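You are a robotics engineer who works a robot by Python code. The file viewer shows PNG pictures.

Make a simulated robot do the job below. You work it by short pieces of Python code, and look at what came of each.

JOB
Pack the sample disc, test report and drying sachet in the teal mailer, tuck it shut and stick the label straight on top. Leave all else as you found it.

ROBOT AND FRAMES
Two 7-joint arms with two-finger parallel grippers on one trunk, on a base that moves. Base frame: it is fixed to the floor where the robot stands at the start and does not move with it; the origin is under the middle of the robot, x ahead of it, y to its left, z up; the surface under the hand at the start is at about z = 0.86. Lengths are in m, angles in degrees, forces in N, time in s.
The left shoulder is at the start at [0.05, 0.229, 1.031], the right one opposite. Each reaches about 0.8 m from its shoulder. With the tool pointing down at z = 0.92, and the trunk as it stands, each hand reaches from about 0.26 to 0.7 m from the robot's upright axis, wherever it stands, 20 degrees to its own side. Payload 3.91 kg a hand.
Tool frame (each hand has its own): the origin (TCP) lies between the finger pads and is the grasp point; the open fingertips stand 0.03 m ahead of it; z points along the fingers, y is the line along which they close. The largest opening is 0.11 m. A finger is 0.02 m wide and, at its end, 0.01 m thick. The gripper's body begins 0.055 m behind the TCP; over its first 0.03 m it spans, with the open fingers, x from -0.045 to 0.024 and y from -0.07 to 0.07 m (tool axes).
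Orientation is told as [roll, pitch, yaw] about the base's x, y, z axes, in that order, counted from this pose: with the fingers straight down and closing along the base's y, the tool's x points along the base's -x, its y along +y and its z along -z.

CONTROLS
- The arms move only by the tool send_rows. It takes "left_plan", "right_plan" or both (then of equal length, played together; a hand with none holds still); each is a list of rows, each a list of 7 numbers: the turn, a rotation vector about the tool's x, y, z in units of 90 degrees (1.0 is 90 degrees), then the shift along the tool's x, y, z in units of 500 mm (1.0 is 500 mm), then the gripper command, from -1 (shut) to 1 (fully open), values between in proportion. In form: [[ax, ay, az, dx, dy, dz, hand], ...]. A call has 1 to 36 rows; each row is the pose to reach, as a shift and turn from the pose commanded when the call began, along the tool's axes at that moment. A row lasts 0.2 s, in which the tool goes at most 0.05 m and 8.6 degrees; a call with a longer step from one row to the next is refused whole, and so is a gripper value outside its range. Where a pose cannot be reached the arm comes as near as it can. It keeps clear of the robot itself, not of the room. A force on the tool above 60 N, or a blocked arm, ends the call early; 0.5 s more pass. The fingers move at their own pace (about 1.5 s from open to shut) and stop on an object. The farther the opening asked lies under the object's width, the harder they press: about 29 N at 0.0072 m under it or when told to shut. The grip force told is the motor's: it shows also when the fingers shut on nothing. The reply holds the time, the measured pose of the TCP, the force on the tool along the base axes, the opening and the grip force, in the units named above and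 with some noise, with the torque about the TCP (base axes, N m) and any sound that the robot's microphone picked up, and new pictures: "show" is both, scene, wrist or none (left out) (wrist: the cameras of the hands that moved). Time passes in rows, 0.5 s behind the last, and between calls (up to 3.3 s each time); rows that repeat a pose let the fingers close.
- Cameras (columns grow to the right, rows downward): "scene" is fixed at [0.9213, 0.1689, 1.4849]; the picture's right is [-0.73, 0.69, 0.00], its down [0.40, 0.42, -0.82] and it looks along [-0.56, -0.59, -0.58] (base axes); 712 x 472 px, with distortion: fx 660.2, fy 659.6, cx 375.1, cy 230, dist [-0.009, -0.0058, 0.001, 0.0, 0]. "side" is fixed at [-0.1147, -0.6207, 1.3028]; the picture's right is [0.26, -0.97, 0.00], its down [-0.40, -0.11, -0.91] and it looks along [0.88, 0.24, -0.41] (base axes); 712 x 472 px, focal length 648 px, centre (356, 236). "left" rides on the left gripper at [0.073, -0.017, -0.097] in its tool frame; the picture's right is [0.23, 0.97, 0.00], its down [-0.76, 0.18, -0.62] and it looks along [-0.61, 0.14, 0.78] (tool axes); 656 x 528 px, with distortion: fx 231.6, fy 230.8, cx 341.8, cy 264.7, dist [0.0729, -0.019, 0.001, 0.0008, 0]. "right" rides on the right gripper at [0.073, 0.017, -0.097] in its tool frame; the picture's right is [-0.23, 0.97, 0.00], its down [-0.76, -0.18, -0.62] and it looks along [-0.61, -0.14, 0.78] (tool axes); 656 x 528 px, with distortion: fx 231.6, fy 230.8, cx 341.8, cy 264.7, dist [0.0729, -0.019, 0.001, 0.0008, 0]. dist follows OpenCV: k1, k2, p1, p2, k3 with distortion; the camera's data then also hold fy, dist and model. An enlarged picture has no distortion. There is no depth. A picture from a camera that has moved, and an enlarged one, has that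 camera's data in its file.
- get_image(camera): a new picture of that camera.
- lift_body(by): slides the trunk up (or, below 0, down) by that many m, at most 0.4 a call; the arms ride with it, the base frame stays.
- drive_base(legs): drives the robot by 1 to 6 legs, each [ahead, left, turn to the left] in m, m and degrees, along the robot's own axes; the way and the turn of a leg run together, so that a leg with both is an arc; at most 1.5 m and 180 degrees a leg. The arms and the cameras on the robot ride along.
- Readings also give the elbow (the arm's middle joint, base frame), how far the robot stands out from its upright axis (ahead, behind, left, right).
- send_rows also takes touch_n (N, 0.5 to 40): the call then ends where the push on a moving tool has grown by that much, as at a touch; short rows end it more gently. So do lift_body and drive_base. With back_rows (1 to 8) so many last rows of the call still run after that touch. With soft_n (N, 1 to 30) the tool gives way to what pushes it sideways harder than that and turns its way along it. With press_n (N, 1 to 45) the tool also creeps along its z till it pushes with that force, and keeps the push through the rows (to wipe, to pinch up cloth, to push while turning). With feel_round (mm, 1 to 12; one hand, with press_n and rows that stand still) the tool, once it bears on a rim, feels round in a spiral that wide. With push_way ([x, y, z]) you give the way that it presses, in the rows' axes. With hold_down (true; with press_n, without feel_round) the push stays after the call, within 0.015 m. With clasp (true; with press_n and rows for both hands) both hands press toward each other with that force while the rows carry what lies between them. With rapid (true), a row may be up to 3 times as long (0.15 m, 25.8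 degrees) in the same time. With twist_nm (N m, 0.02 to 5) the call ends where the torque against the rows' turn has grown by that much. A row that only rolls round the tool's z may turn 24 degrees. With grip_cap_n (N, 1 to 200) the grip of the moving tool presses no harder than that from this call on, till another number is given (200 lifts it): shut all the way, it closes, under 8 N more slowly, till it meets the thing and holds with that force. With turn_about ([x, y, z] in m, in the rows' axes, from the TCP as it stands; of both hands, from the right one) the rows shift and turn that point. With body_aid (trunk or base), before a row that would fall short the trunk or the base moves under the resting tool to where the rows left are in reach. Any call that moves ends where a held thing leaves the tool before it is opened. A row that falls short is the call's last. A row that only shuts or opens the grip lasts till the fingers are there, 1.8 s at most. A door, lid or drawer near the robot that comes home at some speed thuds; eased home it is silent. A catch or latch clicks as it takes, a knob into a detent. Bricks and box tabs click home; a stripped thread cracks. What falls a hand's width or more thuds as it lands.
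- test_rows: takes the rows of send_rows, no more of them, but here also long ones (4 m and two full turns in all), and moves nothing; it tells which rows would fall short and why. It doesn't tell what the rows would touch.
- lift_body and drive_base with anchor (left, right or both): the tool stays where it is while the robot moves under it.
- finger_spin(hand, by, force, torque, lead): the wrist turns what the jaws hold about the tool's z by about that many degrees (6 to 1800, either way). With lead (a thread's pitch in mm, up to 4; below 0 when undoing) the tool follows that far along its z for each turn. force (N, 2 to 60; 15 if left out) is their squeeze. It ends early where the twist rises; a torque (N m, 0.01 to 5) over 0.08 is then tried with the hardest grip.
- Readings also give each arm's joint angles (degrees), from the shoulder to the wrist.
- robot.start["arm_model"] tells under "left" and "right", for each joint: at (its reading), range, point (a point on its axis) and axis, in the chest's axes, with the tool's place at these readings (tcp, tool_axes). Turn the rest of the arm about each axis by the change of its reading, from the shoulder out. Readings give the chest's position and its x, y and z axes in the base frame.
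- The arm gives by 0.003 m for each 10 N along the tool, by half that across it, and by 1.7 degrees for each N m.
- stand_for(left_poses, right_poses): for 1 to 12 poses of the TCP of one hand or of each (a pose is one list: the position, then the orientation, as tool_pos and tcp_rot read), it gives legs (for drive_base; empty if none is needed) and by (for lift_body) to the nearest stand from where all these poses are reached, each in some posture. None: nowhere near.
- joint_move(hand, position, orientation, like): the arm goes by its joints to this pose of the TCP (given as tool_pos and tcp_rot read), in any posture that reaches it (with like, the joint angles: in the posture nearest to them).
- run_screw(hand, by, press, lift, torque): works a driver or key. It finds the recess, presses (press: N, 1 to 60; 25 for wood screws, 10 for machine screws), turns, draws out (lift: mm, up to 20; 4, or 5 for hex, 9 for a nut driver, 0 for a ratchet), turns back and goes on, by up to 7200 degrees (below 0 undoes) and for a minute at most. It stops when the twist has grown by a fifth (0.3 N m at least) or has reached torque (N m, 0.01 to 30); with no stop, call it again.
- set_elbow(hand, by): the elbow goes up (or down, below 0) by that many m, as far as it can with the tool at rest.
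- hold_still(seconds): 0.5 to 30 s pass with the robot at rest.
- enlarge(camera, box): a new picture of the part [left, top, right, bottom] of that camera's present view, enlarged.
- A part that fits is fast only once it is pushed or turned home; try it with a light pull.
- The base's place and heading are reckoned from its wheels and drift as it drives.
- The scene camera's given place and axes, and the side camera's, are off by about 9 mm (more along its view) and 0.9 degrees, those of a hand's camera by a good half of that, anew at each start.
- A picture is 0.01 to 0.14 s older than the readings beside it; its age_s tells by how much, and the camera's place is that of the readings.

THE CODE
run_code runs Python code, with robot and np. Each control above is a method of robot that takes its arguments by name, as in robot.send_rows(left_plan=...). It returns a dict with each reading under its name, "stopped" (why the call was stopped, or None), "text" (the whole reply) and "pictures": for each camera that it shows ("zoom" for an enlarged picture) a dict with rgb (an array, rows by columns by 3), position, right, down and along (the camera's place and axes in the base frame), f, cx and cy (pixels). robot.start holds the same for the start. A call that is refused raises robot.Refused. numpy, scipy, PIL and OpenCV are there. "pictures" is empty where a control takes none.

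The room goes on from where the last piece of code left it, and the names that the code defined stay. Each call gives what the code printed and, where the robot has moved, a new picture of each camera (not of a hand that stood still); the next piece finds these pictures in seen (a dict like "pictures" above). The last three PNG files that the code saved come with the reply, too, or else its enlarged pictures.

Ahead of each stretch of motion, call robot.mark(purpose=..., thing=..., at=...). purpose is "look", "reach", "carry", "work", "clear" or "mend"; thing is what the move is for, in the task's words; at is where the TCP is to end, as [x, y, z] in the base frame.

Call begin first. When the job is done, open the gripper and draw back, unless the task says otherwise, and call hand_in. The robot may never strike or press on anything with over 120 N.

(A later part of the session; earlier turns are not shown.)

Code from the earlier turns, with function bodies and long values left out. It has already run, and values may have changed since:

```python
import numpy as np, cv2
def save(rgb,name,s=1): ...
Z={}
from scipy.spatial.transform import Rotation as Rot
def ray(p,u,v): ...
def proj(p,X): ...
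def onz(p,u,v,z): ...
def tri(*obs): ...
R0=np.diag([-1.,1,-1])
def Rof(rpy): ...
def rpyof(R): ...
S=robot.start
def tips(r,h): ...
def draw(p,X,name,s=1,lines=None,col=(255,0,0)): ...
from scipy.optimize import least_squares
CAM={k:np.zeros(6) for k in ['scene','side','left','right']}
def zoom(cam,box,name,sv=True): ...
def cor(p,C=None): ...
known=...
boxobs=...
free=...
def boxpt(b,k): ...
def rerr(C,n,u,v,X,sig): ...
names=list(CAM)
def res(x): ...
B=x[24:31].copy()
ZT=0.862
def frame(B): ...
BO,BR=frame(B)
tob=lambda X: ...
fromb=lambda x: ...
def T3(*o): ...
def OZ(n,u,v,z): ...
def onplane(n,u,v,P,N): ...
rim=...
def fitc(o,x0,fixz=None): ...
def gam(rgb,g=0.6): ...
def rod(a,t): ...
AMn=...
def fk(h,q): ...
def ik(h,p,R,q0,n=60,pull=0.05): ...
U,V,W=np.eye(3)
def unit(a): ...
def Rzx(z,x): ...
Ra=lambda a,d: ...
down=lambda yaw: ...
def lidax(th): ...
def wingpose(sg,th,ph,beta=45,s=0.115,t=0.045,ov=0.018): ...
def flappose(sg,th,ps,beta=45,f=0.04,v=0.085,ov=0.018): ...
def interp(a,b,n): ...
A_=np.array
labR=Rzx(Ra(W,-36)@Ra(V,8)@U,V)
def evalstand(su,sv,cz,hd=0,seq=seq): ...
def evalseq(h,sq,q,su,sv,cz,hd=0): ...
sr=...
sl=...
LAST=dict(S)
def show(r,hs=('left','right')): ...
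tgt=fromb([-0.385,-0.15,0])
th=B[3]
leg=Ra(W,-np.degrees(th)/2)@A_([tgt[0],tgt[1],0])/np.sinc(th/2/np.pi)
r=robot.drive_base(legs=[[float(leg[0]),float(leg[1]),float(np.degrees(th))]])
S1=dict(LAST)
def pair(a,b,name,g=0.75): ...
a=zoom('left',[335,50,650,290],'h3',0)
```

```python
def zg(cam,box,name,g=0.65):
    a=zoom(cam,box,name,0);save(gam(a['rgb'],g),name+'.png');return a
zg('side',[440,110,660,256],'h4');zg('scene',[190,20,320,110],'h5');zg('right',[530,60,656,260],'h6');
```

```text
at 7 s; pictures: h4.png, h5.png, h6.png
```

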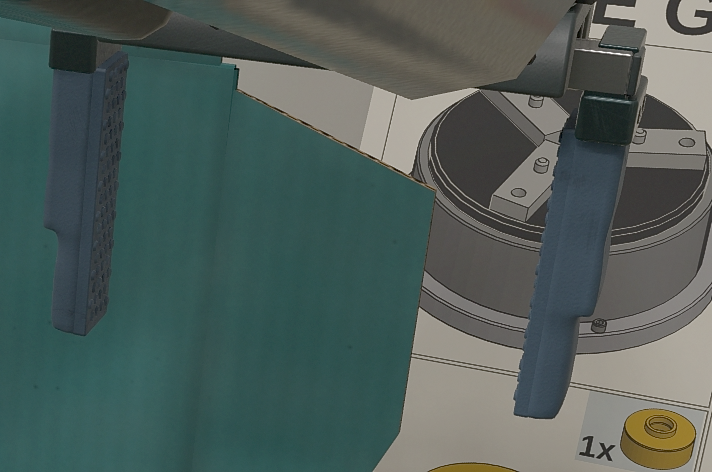

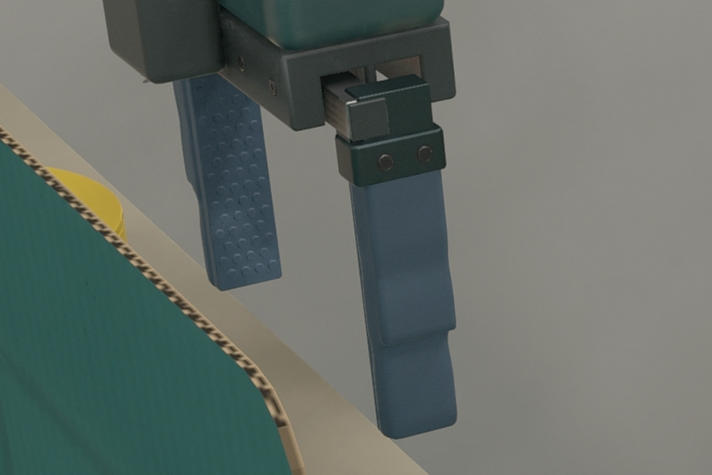

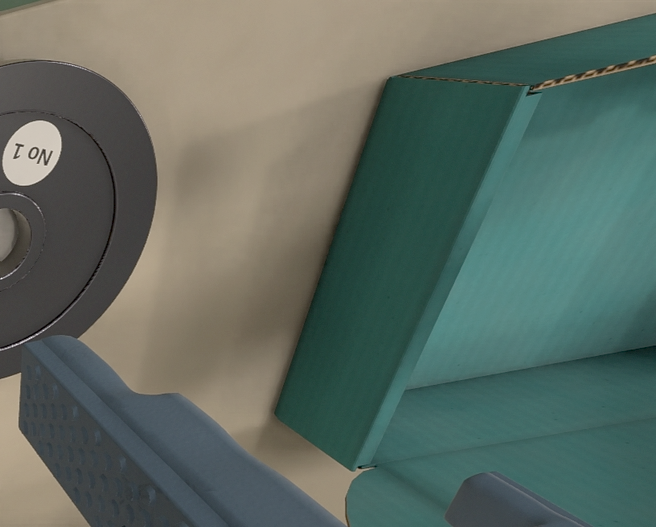

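```python
EP={0:np.zeros(3),1:np.zeros(3)};EPC={0:np.zeros(3),1:A_([-0.038,-0.521,0])};CUR=1
for k in ['h1','h2','h3','h4','h5','h6','left1','right1','scene1','side1']: Z[k]['ep']=1
def o2w(X,ep,E=None):
    e=(E or EP)[ep];return (A_(X)-EPC[ep])@rod(W,e[2]).T+EPC[ep]+[e[0],e[1],0]
def w2o(X,ep):
    e=EP[ep];return (A_(X)-EPC[ep]-[e[0],e[1],0])@rod(W,e[2])+EPC[ep]
def cor(p,C=None):
    if isinstance(p,str): p=Z[p]
    C=C or CAM;c=C[p['cam']];E=C.get('E',EP)
    A=np.stack([p['right'],p['down'],p['along']],1)
    Bm=A@Rot.from_rotvec(c[3:]).as_matrix();pos=p['position']+A@c[:3]
    if p['cam'] in('left','right'):
        ep=p.get('ep',0);pos=o2w(pos,ep,E);Bm=rod(W,E[ep][2])@Bm
    q=dict(p);q['position']=pos;q['right'],q['down'],q['along']=Bm.T
    return q
def zoom(cam,box,name,sv=True):
    r=robot.enlarge(camera=cam,box=[int(round(b)) for b in box])
    p=r['pictures']['zoom']; p['cam']=cam;p['ep']=CUR; Z[name]=p
    if sv: save(p['rgb'],name+'.png')
    return p
t1=tips(S1,'left')
known1=[('h4',87,336,t1[1,1,0]),('h4',106,312,t1[-1,1,0]),('h4',514,414,t1[1,-1,0]),('h5',221,291,t1[-1,-1,0]),('h5',282,277,t1[1,-1,0]),('h5',377,424,t1[-1,1,0])]
boxobs[(0,-1,1)]+=[('h3',163,34),('h6',528,86)];boxobs[(0,1,1)]+=[('h3',641,196)];boxobs[(1,-1,1)]+=[('h3',37,423),('h6',353,471)]
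boxobs[(0,-1,0)]+=[('h3',136,38),('h6',388,77)];boxobs[(1,-1,0)]+=[('h6',274,415)];boxobs[(1,1,1)]+=[('h3',369,493)]
free['repBR']=[('z3',168,176),('h2',224,405)];free['no1']=[('z2',362,203),('h1',355,179)];free['wb']=[('z3',180,130),('h2',104,388)]
free['jaw']=[('g5',228,461),('scene0',144,152.5),('right1',437,271)]
rim+=[('h1',370,59),('h1',518,205),('h1',265,481),('h1',113,315),('h1',200,137),('h1',480,107),('h1',470,357),('h1',155,432),('left1',215,127),('left1',270,45),('left1',110,58)]
def res(x):
    C={k:x[6*i:6*i+6] for i,k in enumerate(names)}; b=x[24:31];C['E']={0:np.zeros(3),1:x[31:34]};dc=x[34:37]; F=x[37:].reshape(-1,3); r=[]
    for k in names:
        s=1 if k in('scene','side') else 0.6
        r+=list(C[k][:3]/(np.array([.006,.006,.009])*s))+list(C[k][3:]/(np.radians(0.55)*s))
    for n,u,v,X in known: r+=list(rerr(C,n,u,v,X,0.0008))
    for n,u,v,X in known1: r+=list(rerr(C,n,u,v,o2w(X,1,C['E']),0.001))
    for k,o in boxobs.items():
        for n,u,v in o: r+=list(rerr(C,n,u,v,boxpt(b,k),0.0012))
    for X,(k,o) in zip(F,free.items()):
        for n,u,v in o: r+=list(rerr(C,n,u,v,X,0.0012 if k!='jaw' else 0.003))
    for n,u,v in rim: r.append((np.linalg.norm(onz(cor(n,C),u,v,dc[2])[:2]-dc[:2])-0.080)/0.002)
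    r.append((F[0,2]-b[2])/0.001); r.append((b[2]-0.86)/0.005)
    return np.array(r)
x0=np.r_[np.concatenate([CAM[k] for k in names]),B,np.zeros(3),[0.318,-0.787,0.908],np.concatenate([T3(*o)[0] for o in free.values()])]
sol=least_squares(res,x0,x_scale=0.01,loss='soft_l1',f_scale=2);x=sol.x
for i,k in enumerate(names): CAM[k]=x[6*i:6*i+6].copy(); print(k,CAM[k][:3]*1000,np.degrees(CAM[k][3:]))
B=x[24:31].copy();EP[1]=x[31:34].copy();ZT=B[2];BO,BR=frame(B)
print(B,np.degrees(B[3]),'drift',EP[1],'disc',tob(x[34:37]));print({k:tob(X) for k,X in zip(free,x[37:].reshape(-1,3))});print(np.round(sol.fun,1))
DC=tob(x[34:37]);zr=x[37:].reshape(-1,3)[6,2]
for o in [('h2',58,185),('h2',247,140),('h2',224,405),('h2',300,230),('z3',168,176),('z3',265,305),('z3',428,266),('z3',395,127)]: print(o,tob(OZ(*o,zr)))
print('bore',[tob(OZ('h1',*uv,x[36]))-DC for uv in [(262,310),(355,288),(320,251),(296,347)]])
print('fix',fitc([('z1',337,242),('z1',360,215),('z1',400,197),('z1',360,268),('z1',420,278),('z1',470,273),('z1',545,194),('z1',577,220),('h2',301,250),('h2',420,145),('h2',560,190),('h2',618,300),('h2',500,411)],[0.3,-1.06,0.96,0.06]))
```

```text
scene [-11.494   -0.6637   9.6907] [-0.454   0.4256  0.1657]
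side [ 0.6427 -2.4621  4.5671] [-0.4435 -0.1344 -0.0812]
left [-0.9513  1.6122 -2.943 ] [-0.1736 -0.1408 -0.3147]
right [-8.3457  3.2075  4.1344] [ 0.3506 -0.2677  0.0323]
[ 0.3655 -0.4534  0.861  -0.2178  0.1989  0.248   0.0737] -12.4788408154077 drift [ 0.0007  0.0083 -0.0062] disc [ 0.0253 -0.335   0.0452]
{'tc': array([-0.0687,  0.3683, -0.0001]), 'wingL': array([0.1998, 0.1767, 0.2384]), 'wingR': array([ 0.2011, -0.1752,  0.2369]), 'lidL': array([0.2008, 0.1135, 0.2676]), 'notch': array([ 0.0009, -0.0009,  0.0623]), 'board': array([ 0.2793, -0.1178,  0.0022]), 'repBR': array([ 0.1721, -0.8223,  0.0154]), 'no1': array([-0.0142, -0.319 ,  0.0438]), 'wb': array([ 0.1537, -0.9005, -0.001 ]), 'jaw': array([ 0.2321, -0.3416,  0.0629])}
[-1.9 -0.1  1.1 -0.8  0.8  0.3  0.1 -0.4  0.5 -0.8 -0.2 -0.1 -0.3  0.4 -0.5 -0.5 -0.4 -1.  -2.3  0.9  0.8  1.1 -0.8  0.1 -0.4 -0.3  1.   0.7 -0.3
 -0.2 -0.3  0.7  1.1  0.1  1.  -0.3 -0.5 -0.3 -1.2 -0.8  0.2  0.1  0.7  0.7 -1.7 -0.  -0.3 -1.6  1.  -0.9 -0.7 -1.5 -0.2 -1.3  0.2  0.2  1.2 -0.
 -1.1  0.   0.   0.3  0.9  0.3 -0.2  1.2  0.1  0.6  0.6  0.3 -0.4 -0.6  0.6  0.5  0.2 -0.2 -0.3  0.3 -0.   0.3 -0.1  0.4  1.2  0.2 -0.9  0.3 -0.2
  0.4  0.6  0.3 -0.2 -0.3 -0.2  1.  -0.7  0.  -0.2  0.1 -0.3  0.1 -0.1  0.1 -0.1  0.8 -0.   0.2  0.1  0.2  0.3  0.7 -0.5  0.4 -0.4  0.6 -0.2 -0.8
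 -0.6 -0.1 -0.1 -0.1  0.5 -0.5  0.3 -0.3 -0.4 -0.2  0.2 -0.3  0.1  0.3  0.5  0.7 -0.1  0.3 -0.5 -0.3  0.   0.   0.  -0.   0.2  0.2  0.2 -0.2  0.2
  0.2  0.2 -0.2 -0.6 -0.7 -0.   0.2  0.7 -0.4 -0.   0.  -0.  -0.   0.1  0.1 -0.   0.1  0.2 -0.  -0.   0.2 -0.5 -0.5  0.2 -0.8 -0.2  0.1 -0.   0.3
  0.1 -0.1 -0.1  0.  -0.1 -0.   0.1 -0.1 -0.3 -0.1  0.7  0.9  0.4 -0.8 -0.8  0.7  0.5 -0.2 -0.4 -0.2  0.4  0.2  0.4 -0.2 -0.5 -0.5 -0.4  0.1 -0.1
 -0.9 -0.5 -0.8 -0.7 -0.1  0.9 -1.3 -0.1  0.2]
('h2', 58, 185) [ 0.0253 -0.823   0.0154]
('h2', 247, 140) [ 0.0245 -0.7183  0.0154]
('h2', 224, 405) [ 0.172  -0.8222  0.0154]
('h2', 300, 230) [ 0.0744 -0.718   0.0154]
('z3', 168, 176) [ 0.1721 -0.8229  0.0154]
('z3', 265, 305) [ 0.1716 -0.7165  0.0154]
('z3', 428, 266) [ 0.1252 -0.7194  0.0154]
('z3', 395, 127) [ 0.1049 -0.8255  0.0154]
bore [array([ 0.0004, -0.0187,  0.    ]), array([-0.0001,  0.0182,  0.    ]), array([-0.0173,  0.0037,  0.    ]), array([ 0.0187, -0.0045,  0.    ])]
fix (array([ 0.3119, -1.0657,  0.9642,  0.0667]), array([-0.8, -0.9,  2.1,  1.5,  2.2, -1.2,  1. , -0.1, -1.3, -0.4,  0.2, -1. , -1.3]))
at 7 s; pictures: none, as the robot has not moved
```

```python
def b2o(p,R): return w2o(fromb(p),CUR), rod(W,-EP[CUR][2])@BR@R
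def o2b(p,R): return tob(o2w(p,CUR)), BR.T@rod(W,EP[CUR][2])@R
def meas(h,r=None):
    r=r or LAST;return o2b(A_(r[h+'_tool_pos']),Rof(r[h+'_tcp_rot']))
def show(r,hs=('left','right')):
    LAST.update({k:v for k,v in r.items() if k!='pictures'})
    print('t',r.get('time'),'stopped:',r.get('stopped'))
    for h in hs:
        if h+'_tool_pos' in r:
            p,R=meas(h,r)
            print(h,'box',p,'z',np.round(R[:,2],3),'x',np.round(R[:,0],3),'F',np.round(A_(r[h+'_wrist_force'])@BR,1),'T',np.round(A_(r[h+'_wrist_torque'])@BR,2),'w',r[h+'_width'],'g',r[h+'_grip_force'],'q',np.round(r[h+'_joint angles']).astype(int))
    std=set(S.keys())
    for l in r['text'].split('\n'):
        if l.split(':')[0] not in std: print('  |',l)
CMD={h:meas(h) for h in('left','right')};GW={'left':0.11,'right':0.11}
def sync(h): CMD[h]=meas(h)
def ang(Ra_,Rb_): return np.degrees(Rot.from_matrix(Rb_@Ra_.T).magnitude())
def path(h,wps,vs=0.04,va=7.5,blend=0.0,n=None,start=None,ease=True):
    """wps: (p,R,width); returns smooth list of (p,R,width) rows"""
    cur=start or (CMD[h][0],CMD[h][1],GW[h]);D=[]
    enc=lambda p,R,w:np.r_[p,R.ravel(),w]
    D.append(enc(*cur))
    for wp in wps:
        p=A_(wp[0],float);R=cur[1] if wp[1] is None else wp[1];w=cur[2] if len(wp)<3 or wp[2] is None else wp[2]
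        L=max(np.linalg.norm(p-cur[0])/vs,ang(cur[1],R)/va,abs(w-cur[2])/0.016)*(wp[3] if len(wp)>3 else 1);m=max(1,int(round(L*40)))
        for k,(pp,RR) in enumerate(interp(cur[:2],(p,R),m)): D.append(enc(pp,RR,cur[2]+(w-cur[2])*(k+1)/m))
        cur=(p,R,w)
    D=A_(D);k=int(blend*40)
    if k>1:
        Dp=np.vstack([np.repeat(D[:1],k-1,0),D,np.repeat(D[-1:],k-1,0)]);c=np.vstack([np.zeros(13),np.cumsum(Dp,0)]);D=(c[k:]-c[:-k])/k
    N=n or max(1,int(np.ceil((len(D)-1)/40)));out=[]
    for i in range(1,N+1):
        t=(len(D)-1)*i/N;a=int(min(np.floor(t),len(D)-2));d=D[a]+(D[a+1]-D[a])*(t-a)
        u_,_,v_=np.linalg.svd(d[3:12].reshape(3,3));out.append((d[:3],u_@v_,d[12]))
    return out
def torows(h,L):
    p0,Rc=CMD[h]
    return [[float(a) for a in np.r_[Rot.from_matrix(Rc.T@R).as_rotvec()/(np.pi/2),Rc.T@(p-p0)/0.5,np.clip(w/0.055-1,-1,1)]] for p,R,w in L]
def go(left=None,right=None,test=False,quiet=False,**kw):
    P={h:L for h,L in(('left',left),('right',right)) if L};n=max(len(L) for L in P.values())
    P={h:L+[L[-1]]*(n-len(L)) for h,L in P.items()}
    args={h+'_plan':torows(h,L) for h,L in P.items()}
    if test:
        r=robot.test_rows(**args);print(n,r['text']);return r
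    r=robot.send_rows(**args,**kw);show(r,() if quiet else tuple(P))
    for h,L in P.items():
        CMD[h]=L[-1][:2];GW[h]=L[-1][2];m=meas(h);e=np.linalg.norm(m[0]-CMD[h][0])
        if r['stopped'] or e>0.008 or 'press_n' in kw or 'soft_n' in kw: print('  resync',h,round(e,4));sync(h)
    return r
def mark(purpose,thing,p): robot.mark(purpose=purpose,thing=thing,at=[round(float(a),4) for a in b2o(A_(p,float),R0)[0]])
Rd=down(-45);pg=A_([DC[0],DC[1],0.058])-0.0475*Rd[:,1];pin=A_([0.103,0,0.036])-0.0475*Rd[:,1]
print(CMD,pg,pin)
L=path('right',[(pg+[0,0,0.06],Rd,0.08),(pg,Rd),(pg+[0,0,0.08],Rd),(pin+[0,0,0.1],Rd),(pin,Rd)])
go(right=L,test=True)
go(left=path('left',[([0.07,0.17,0.25],down(90),0.075)],blend=2),test=True);
```

```text
{'left': (array([ 0.0939, -0.1625,  0.2503]), array([[-0.9999, -0.0126,  0.    ],
       [-0.0126,  0.9999,  0.    ],
       [ 0.    ,  0.    , -1.    ]])), 'right': (array([-0.0234, -0.4662,  0.3197]), array([[-0.9999, -0.0126,  0.    ],
       [-0.0126,  0.9999,  0.    ],
       [ 0.    ,  0.    , -1.    ]]))} [-0.0083 -0.3686  0.058 ] [ 0.0694 -0.0336  0.036 ]
21 right hand would fall short: row 14, 15, 16, 17, 18, 19, 20, 21 (row 14: joint 1, 2 at its end (1 is at the shoulder); short by 0.039 m and 0.0 degrees; another posture of the arm reaches the last pose; with body_aid the robot looks for a place from which the rows are in reach)
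14 every row is in reach
at 7 s; pictures: scene, side
```

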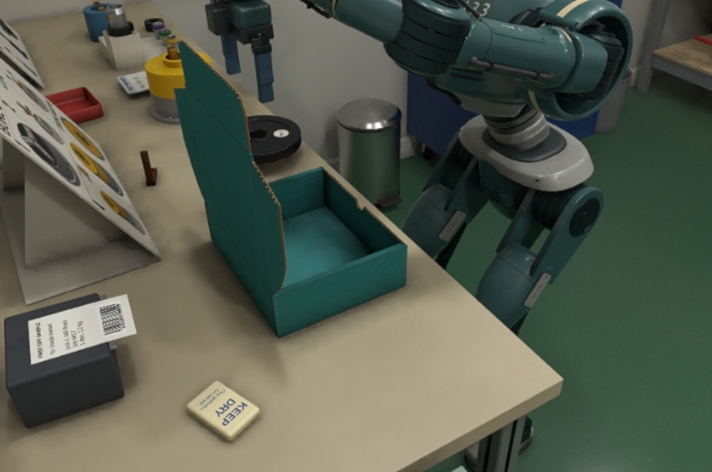

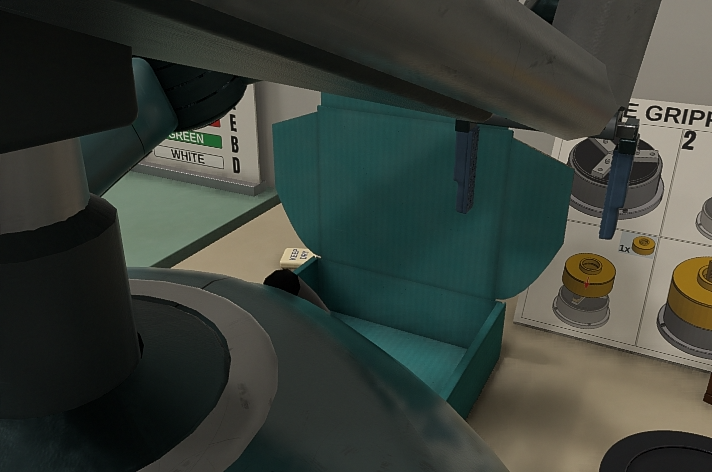

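```python
def chest():
    return o2b(A_(LAST['chest position']),A_(LAST['chest axes']).T)
def ikb(h,p,R,q0,n=80):
    c,Rc=chest();q,e,el=ik(h,Rc.T@(p-c),Rc.T@R,q0,n,0.3);return q,e,c+Rc@el
def fkb(h,q):
    c,Rc=chest();x,R,P,_=fk(h,q);return c+Rc@x,Rc@R,c+P@Rc.T
ph=pg+[0,0,0.13]
q1,e,el=ikb('right',ph,Rd,[105,65,-95,120,-75,95,-70]);print(chest()[0],q1,e,el)
q0=A_(LAST['right_joint angles'])
for t in np.linspace(0,1,11):
    x_,R_,P_=fkb('right',q0+(q1-q0)*t);print(round(t,1),x_,np.round(R_[:,2],2),P_[3])
```

```text
[-0.3808 -0.1455  0.2497] [119.0461  57.5081 -98.4955 118.9267 -68.6251  96.6165 -72.8142] 2.25554760742315e-16 [-0.1634 -0.6227  0.3361]
0.0 [-0.023  -0.4655  0.3196] [-0. -0. -1.] [-0.281  -0.6074  0.4491]
0.1 [-0.0413 -0.5155  0.3095] [ 0.04  0.08 -1.  ] [-0.3206 -0.6336  0.42  ]
0.2 [-0.0554 -0.5466  0.2863] [ 0.07  0.17 -0.98] [-0.3455 -0.6548  0.3812]
0.3 [-0.0603 -0.5569  0.2563] [ 0.09  0.27 -0.96] [-0.3533 -0.6704  0.3386]
0.4 [-0.0552 -0.5476  0.2268] [ 0.08  0.36 -0.93] [-0.3442 -0.6802  0.2986]
0.5 [-0.0434 -0.5221  0.2036] [ 0.05  0.42 -0.91] [-0.3204 -0.6839  0.2674]
0.6 [-0.0298 -0.4861  0.1893] [ 0.01  0.43 -0.9 ] [-0.2863 -0.6817  0.2495]
0.7 [-0.0187 -0.4461  0.1831] [-0.04  0.4  -0.92] [-0.2475 -0.6739  0.2479]
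0.8 [-0.0123 -0.4093  0.1821] [-0.06  0.31 -0.95] [-0.2103 -0.661   0.2632]
0.9 [-0.0096 -0.3819  0.1839] [-0.05  0.18 -0.98] [-0.1806 -0.6437  0.2937]
1.0 [-0.0083 -0.3685  0.188 ] [ 0.  0. -1.] [-0.1634 -0.6227  0.3361]
at 7 s; pictures: none, as the robot has not moved
```

```python
def jmove(h,p,R,like):
    po,Ro=b2o(p,R)
    r=robot.joint_move(hand=h,position=[float(a) for a in po],orientation=[float(a) for a in rpyof(Ro)],like=[float(a) for a in like]);show(r,(h,))
    CMD[h]=(A_(p),R)
    if r['stopped'] or np.linalg.norm(meas(h)[0]-p)>0.003: sync(h)
    return r
mark('reach','sample disc',pg)
r=jmove('right',ph,Rd,q1)
if not r['stopped']:
    Ll=path('left',[([0.07,0.17,0.25],down(90),0.075)],blend=2)
    Lr=path('right',[(pg+[0,0,0.035],Rd,0.08)],blend=2,n=8)
    go(left=Ll,right=Lr)
```

```text
t 11.1 stopped: None
right box [-0.0084 -0.3689  0.1886] z [ 0.001  0.004 -1.   ] x [-0.711  0.703  0.002] F [0.4 0.1 0. ] T [ 0.    0.   -0.02] w 0.1103 g 0.0 q [114  58 -93 119 -70  99 -72]
t 14.4 stopped: None
left box [0.0682 0.1696 0.2506] z [-0.     0.003 -1.   ] x [ 0.002 -1.    -0.003] F [-0.7 -0.6 -0.5] T [-0.05  0.02  0.02] w 0.0744 g 0.0 q [120  55 -96  92 -72 108 -52]
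right box [-0.0075 -0.3676  0.0931] z [-0.005  0.    -1.   ] x [-0.704  0.711  0.003] F [0.3 0.2 0.8] T [ 0.   -0.01 -0.01] w 0.0796 g 0.1 q [ 105   59 -101  124  -82   88  -71]
  | left joints allow a turn about the tool's z of: [120.0, -230.0]
  | right joints allow a turn about the tool's z of: [240.0, -100.0]
at 14 s; pictures: scene, right, left, side
```

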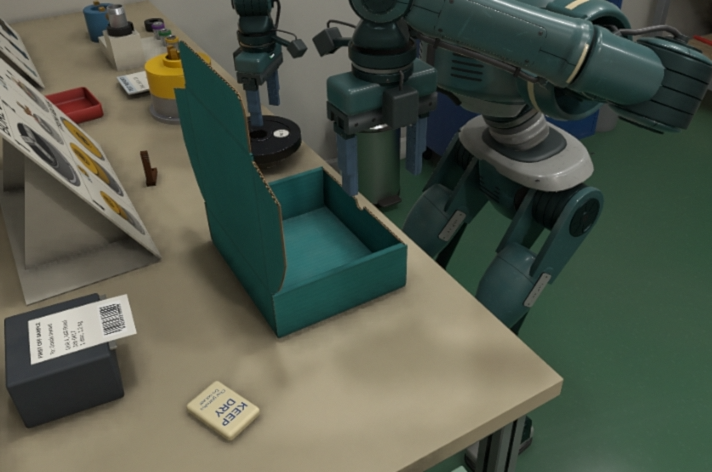

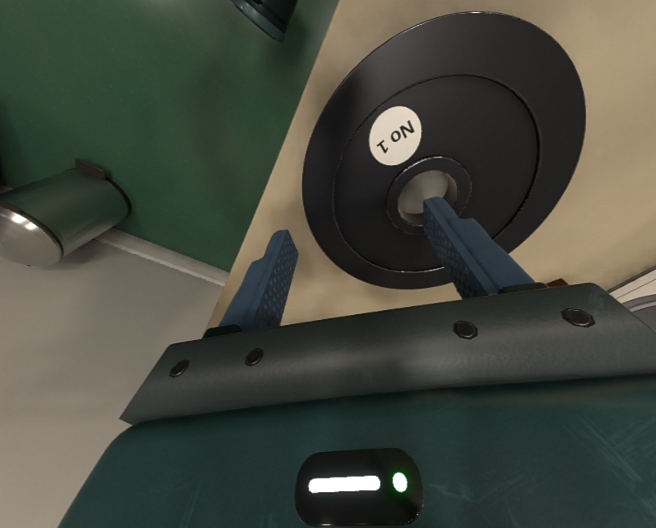

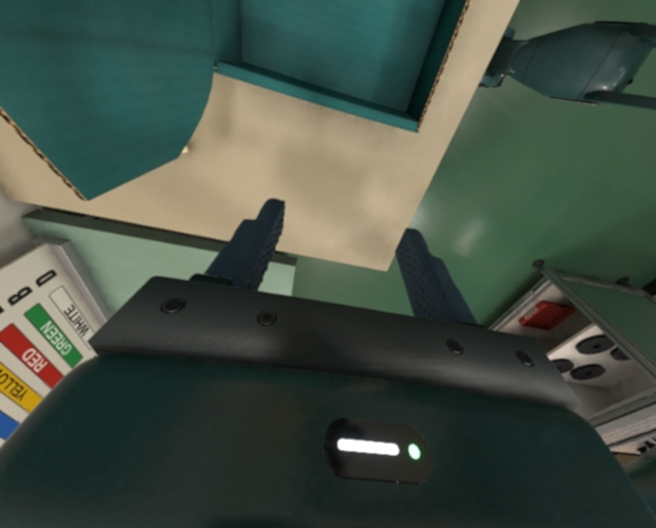

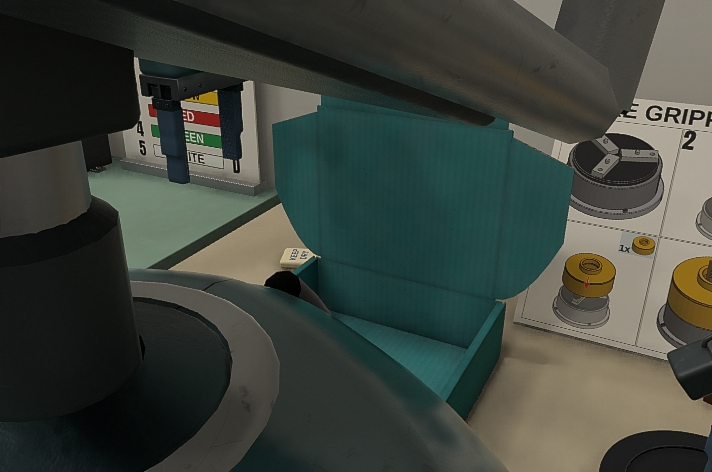

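```python
def grab(tag):
    for k in seen:
        seen[k]['cam']=k;seen[k]['ep']=CUR;Z[k+tag]=seen[k]
grab('2')
def circ(c,r): return [fromb(A_(c)+[r*np.cos(a),r*np.sin(a),0]) for a in np.linspace(0,2*np.pi,80)]
def tipsw(h): return [o2w(X,CUR) for X in tips(LAST,h).values()]
def seg(*P,n=12): return [fromb(A_(a)+(A_(b)-A_(a))*t) for a,b in zip(P[:-1],P[1:]) for t in np.linspace(0,1,n)]
def over(n,name,lines=None,pts=(),s=1,g=0.7):
    p=cor(n);p['rgb']=gam(p['rgb'],g);return draw(p,pts,name,s,lines)
over('right2','a.png',[circ(DC,0.08),circ(DC,0.018),circ(DC-[0,0,0.019],0.018)],tipsw('right'),2)
rimL=seg([0,.124,.074],[.199,.124,.074],[.199,-.124,.074],[0,-.124,.074],[0,.124,.074])
over('left2','b.png',[rimL],tipsw('left')+[fromb([0.1998,0.1767,0.2384])],2)
zoom('scene',[290,0,470,210],'k1',0)
p,R=meas('left')
over('k1','c.png',[seg(*[p+R@A_(a) for a in [(-.024,-.06,-.055),(-.024,.06,-.055),(.024,.06,-.055),(.024,-.06,-.055),(-.024,-.06,-.055),(-.024,-.06,-.11)]])],tipsw('left')+[fromb(p+R@A_([0.073,-0.017,-0.097]))],2);
```

```text
at 14 s; pictures: a.png, b.png, c.png
```

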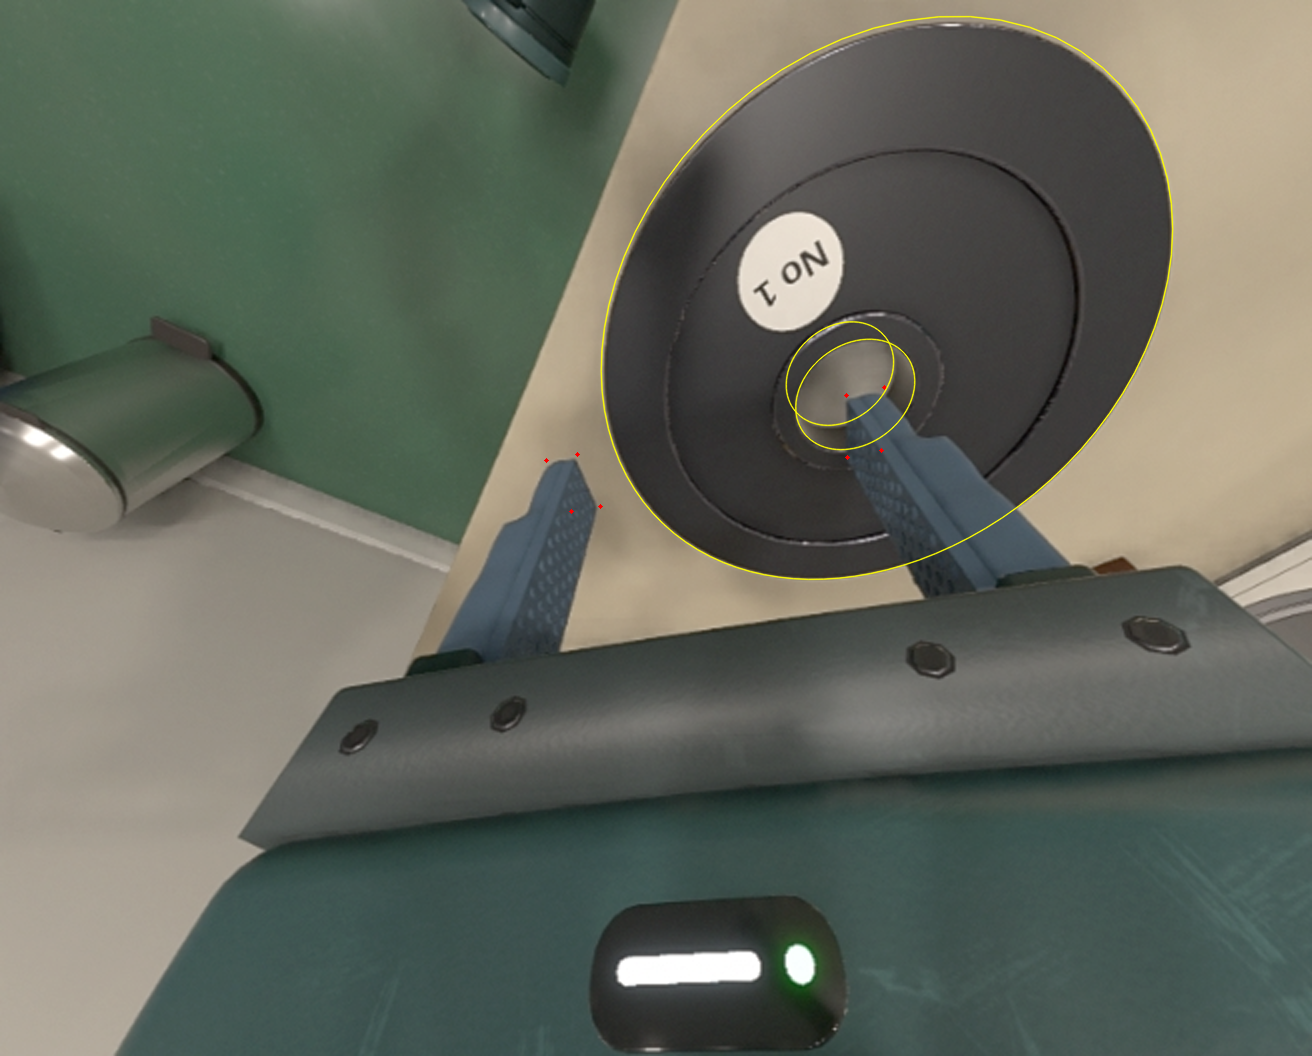

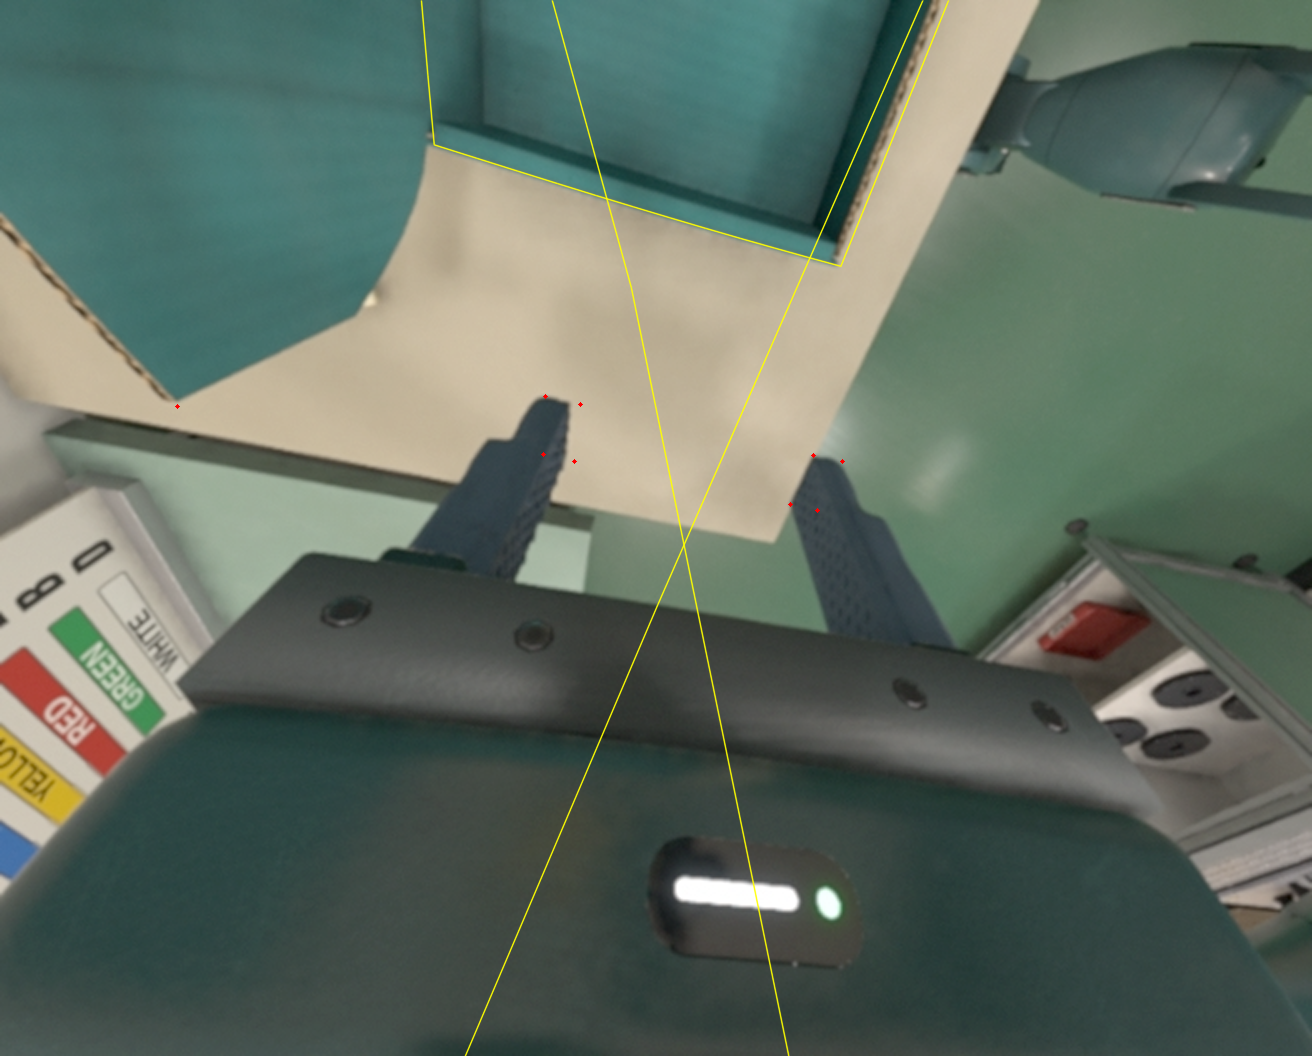

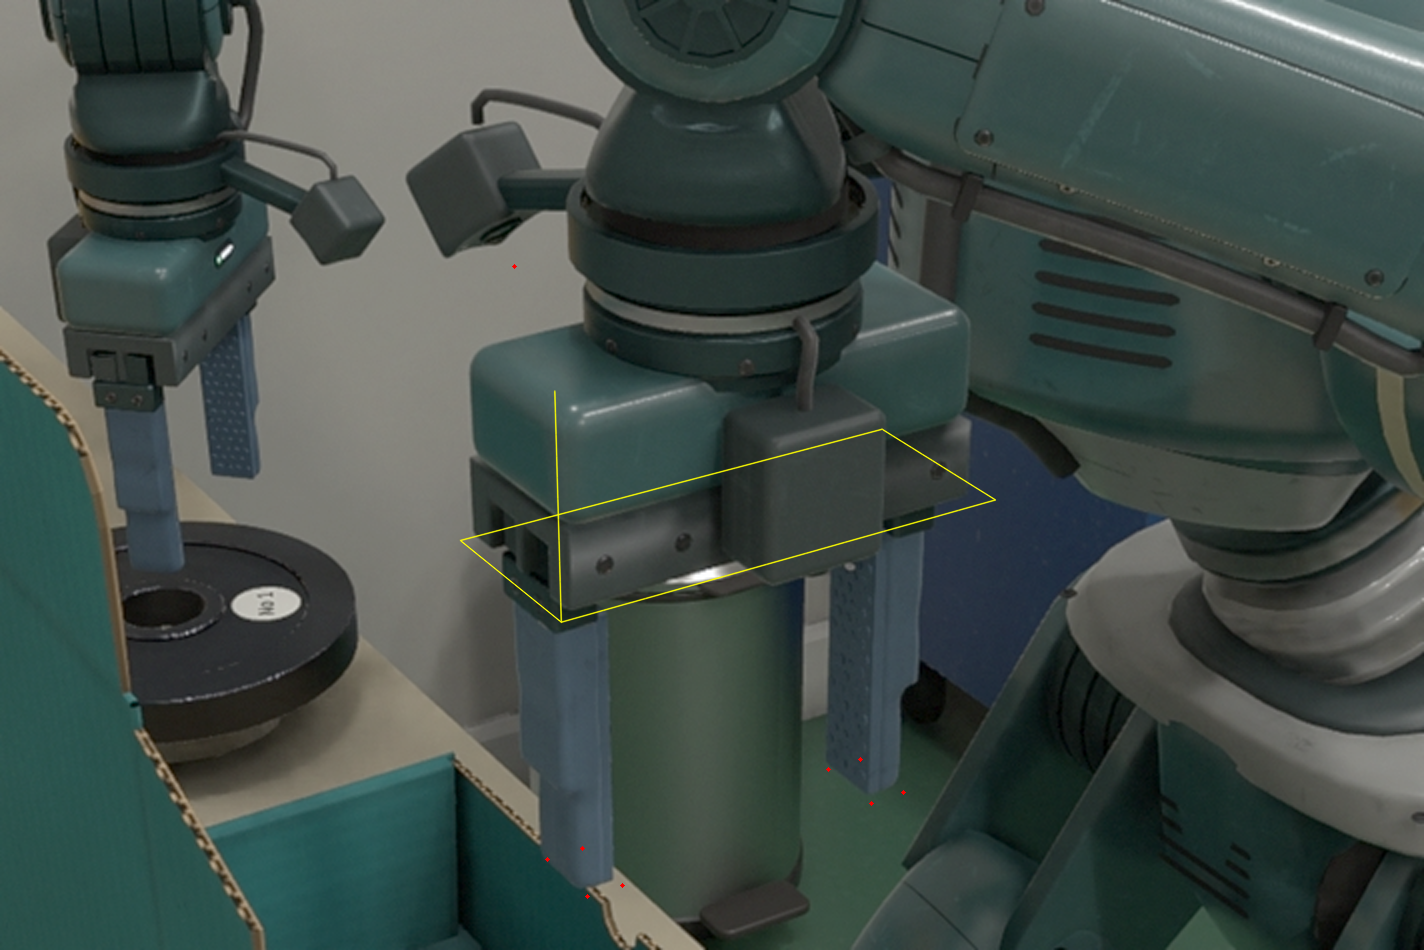

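```python
mark('reach','sample disc',pg)
L=path('right',[(pg+[0,0,-0.0005],Rd,0.08)],vs=0.015,blend=1)
L+=[(L[-1][0],Rd,0.0)]
r=go(right=L)
if not r['stopped'] and 0.055<r['right_width']<0.07:
    mark('carry','sample disc',pin)
    r=go(right=path('right',[(pg+[0,0,0.03],Rd),(pg+[0.008,0.03,0.08],Rd)],vs=0.018,blend=2))
```

```text
t 16.5 stopped: None
right box [-0.0076 -0.3676  0.0576] z [-0.001 -0.001 -1.   ] x [-0.709  0.706  0.   ] F [ 0.2 -0.6  0.5] T [0.04 0.02 0.03] w 0.0645 g 29.1 q [ 101   60 -103  124  -88   84  -70]
  | right joints allow a turn about the tool's z of: [240.0, -100.0]
t 18.5 stopped: None
right box [-0.0015 -0.3395  0.139 ] z [ 0.    -0.002 -1.   ] x [-0.707  0.707 -0.002] F [-0.7  0.1 -8.3] T [-0.31  0.28  0.03] w 0.0644 g 28.6 q [109  53 -96 120 -76  92 -68]
  | right joints allow a turn about the tool's z of: [240.0, -100.0]
at 18 s; pictures: scene, right, side
```

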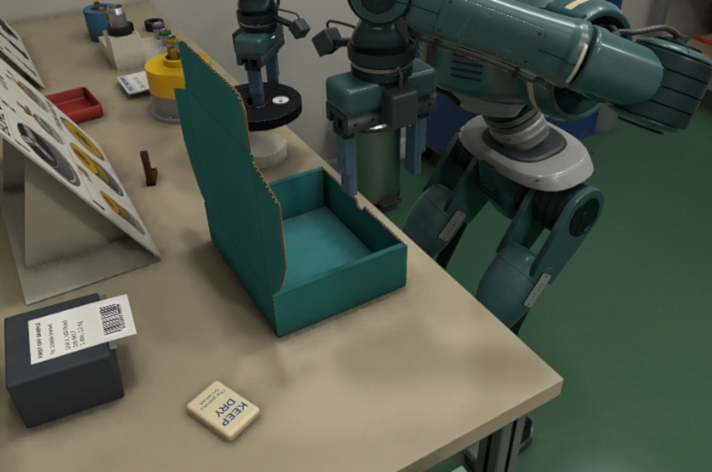

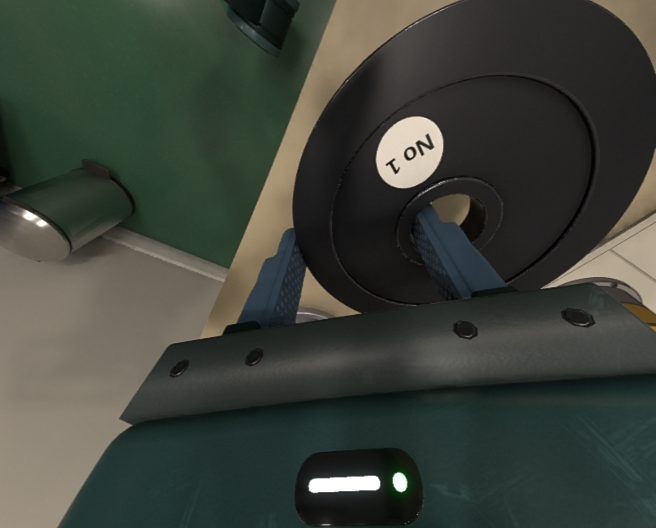

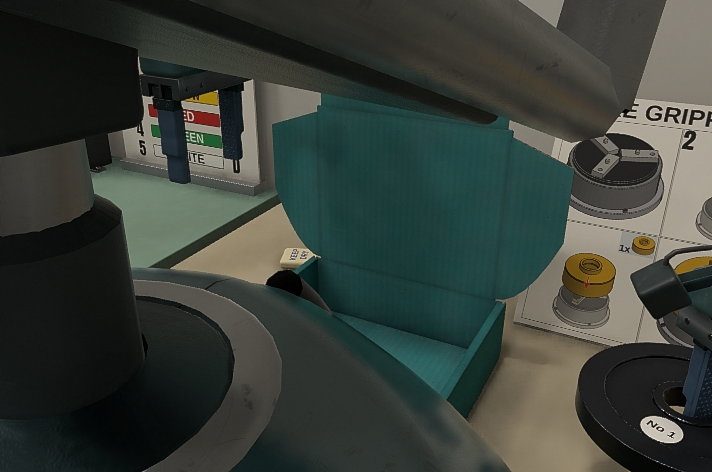

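```python
grab('3');p,R=meas('right');dc=p+0.0477*R[:,1]+0.0125*R[:,2]
a=over('right3',None,[circ(dc,0.08),circ(dc,0.018)],tipsw('right'),1)
zoom('side',[560,320,712,472],'k2',0);b=over('k2',None,[circ(dc,0.08),circ(dc-[0,0,0.019],0.08)])
zoom('scene',[220,60,340,180],'k3',0);c=over('k3',None,[circ(dc,0.08),circ(dc-[0,0,0.019],0.08)])
save(a,'a.png');save(np.hstack([b[:472],c[:472]]),'b.png')
pin=A_([0.104,0,0.036])-0.0477*Rd[:,1]
L=path('right',[([0.055,-0.12,0.138],Rd),([pin[0],pin[1],0.136],Rd),(pin+[0,0,0.008],Rd)],vs=0.028,blend=1.5)
go(right=L,test=True)
for l in L: print(l[0]+0.0477*Rd[:,1]-[0,0,0.0315])
```

```text
16 every row is in reach
[ 0.0358 -0.2956  0.1065]
[ 0.0421 -0.2708  0.1065]
[ 0.0489 -0.2438  0.1065]
[ 0.0557 -0.2168  0.1065]
[ 0.0626 -0.1897  0.1065]
[ 0.0694 -0.1627  0.1065]
[ 0.0762 -0.1357  0.1065]
[ 0.0831 -0.1087  0.1065]
[ 0.0893 -0.0815  0.1063]
[ 0.0944 -0.0541  0.1058]
[ 0.0993 -0.0266  0.1051]
[ 0.1032 -0.0048  0.0989]
[ 0.104  -0.      0.0757]
[ 0.104  -0.      0.0477]
[ 0.104 -0.     0.022]
[ 0.104  -0.      0.0125]
at 18 s; pictures: scene, side, a.png, b.png
```

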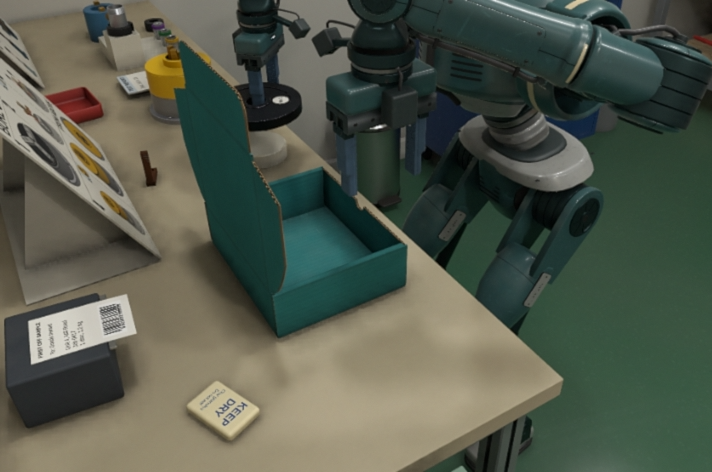

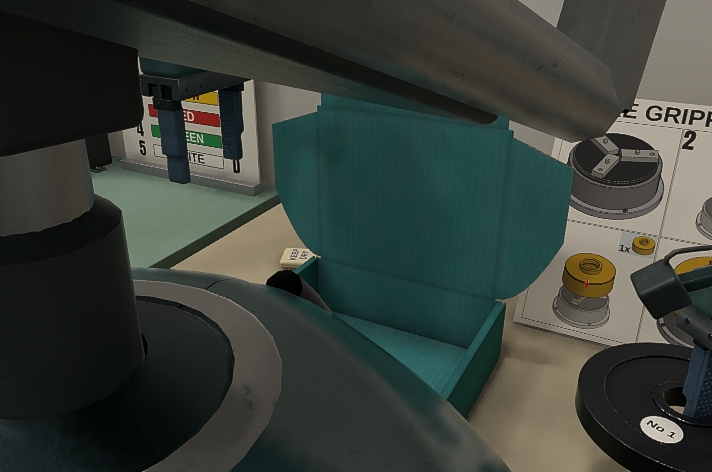

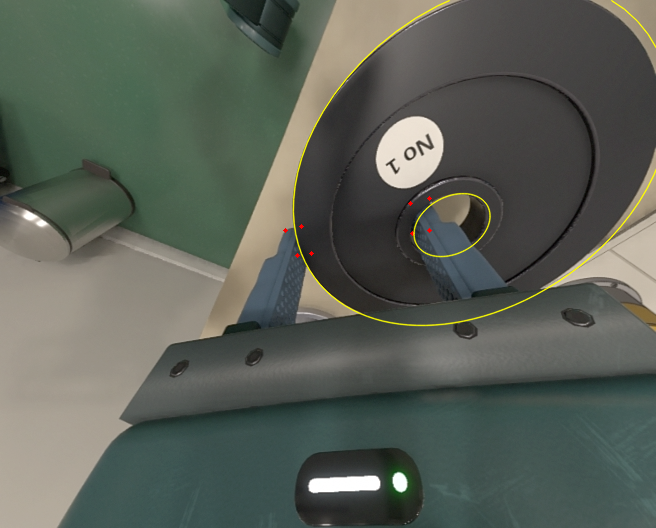

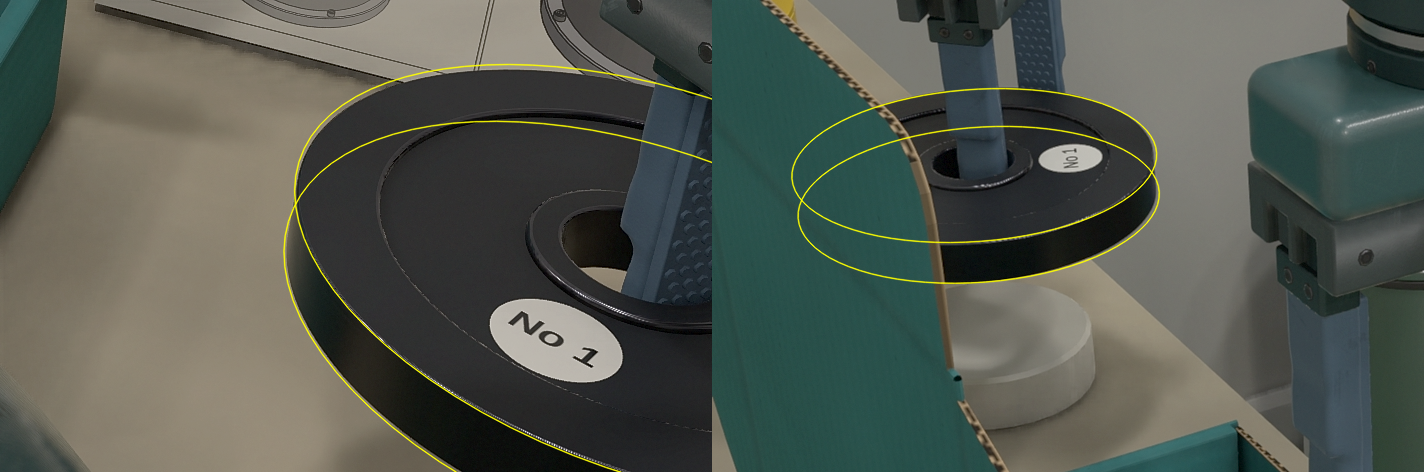

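```python
mark('carry','sample disc',pin)
r=go(right=L)
if not r['stopped'] and r['right_wrist_force'][2]<-6:
    r=go(right=path('right',[(pin+[0,0,-0.004],Rd)],vs=0.0025),touch_n=4)
```

```text
t 22.6 stopped: None
right box [ 0.0707 -0.0333  0.0429] z [-0.001 -0.004 -1.   ] x [-0.707  0.707 -0.002] F [-0.5  0.2 -8.1] T [-0.29  0.3  -0.01] w 0.0645 g 29.3 q [  96   -6 -102   70  -80   81  -60]
  | right joints allow a turn about the tool's z of: [240.0, -110.0]
t 24.0 stopped: None
right box [ 0.0707 -0.0336  0.0324] z [ 0.    -0.002 -1.   ] x [-0.707  0.707 -0.002] F [ 0.1  0.1 -8.1] T [-0.3   0.28 -0.01] w 0.0645 g 28.8 q [  95   -7 -102   69  -81   80  -60]
  | right joints allow a turn about the tool's z of: [240.0, -110.0]
at 24 s; pictures: scene, right, side
```

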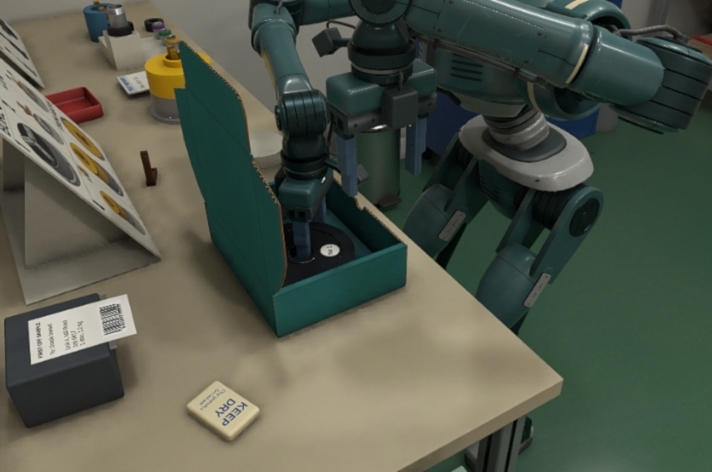

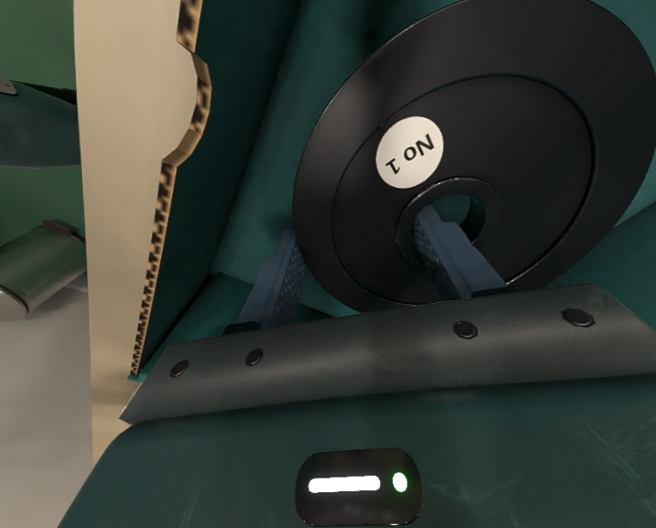

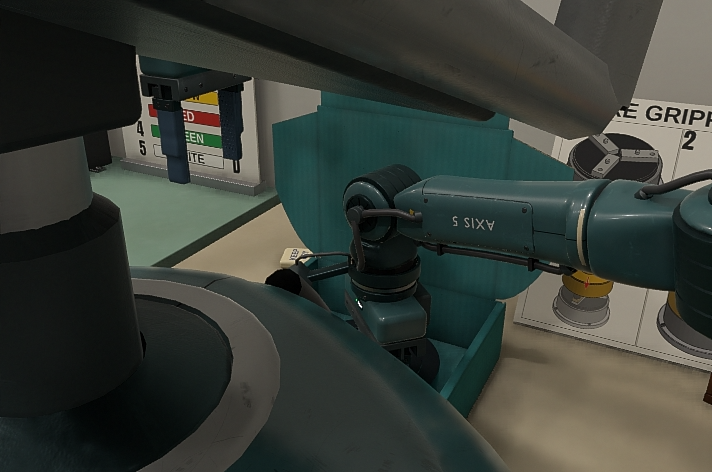

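```python
r=go(right=path('right',[(pin+[0,0,-0.011],Rd)],vs=0.0015),touch_n=4)
```

```text
t 25.1 stopped: stopped in row 3 (right hand): the force on the tool changed by as much as was asked; the commanded pose now lies on the row's line, as far along as the tool got
right box [ 0.0707 -0.0332  0.0324] z [ 0.    -0.002 -1.   ] x [-0.707  0.707 -0.002] F [ 0.1  0.6 -7.2] T [-0.38  0.28 -0.03] w 0.0645 g 28.8 q [  95   -7 -102   69  -81   80  -60]
  | right joints allow a turn about the tool's z of: [240.0, -110.0]
  | stopped in row 3 (right hand): the force on the tool changed by as much as was asked; the commanded pose now lies on the row's line, as far along as the tool got
  resync right 0.0074
at 25 s; pictures: scene, side
```

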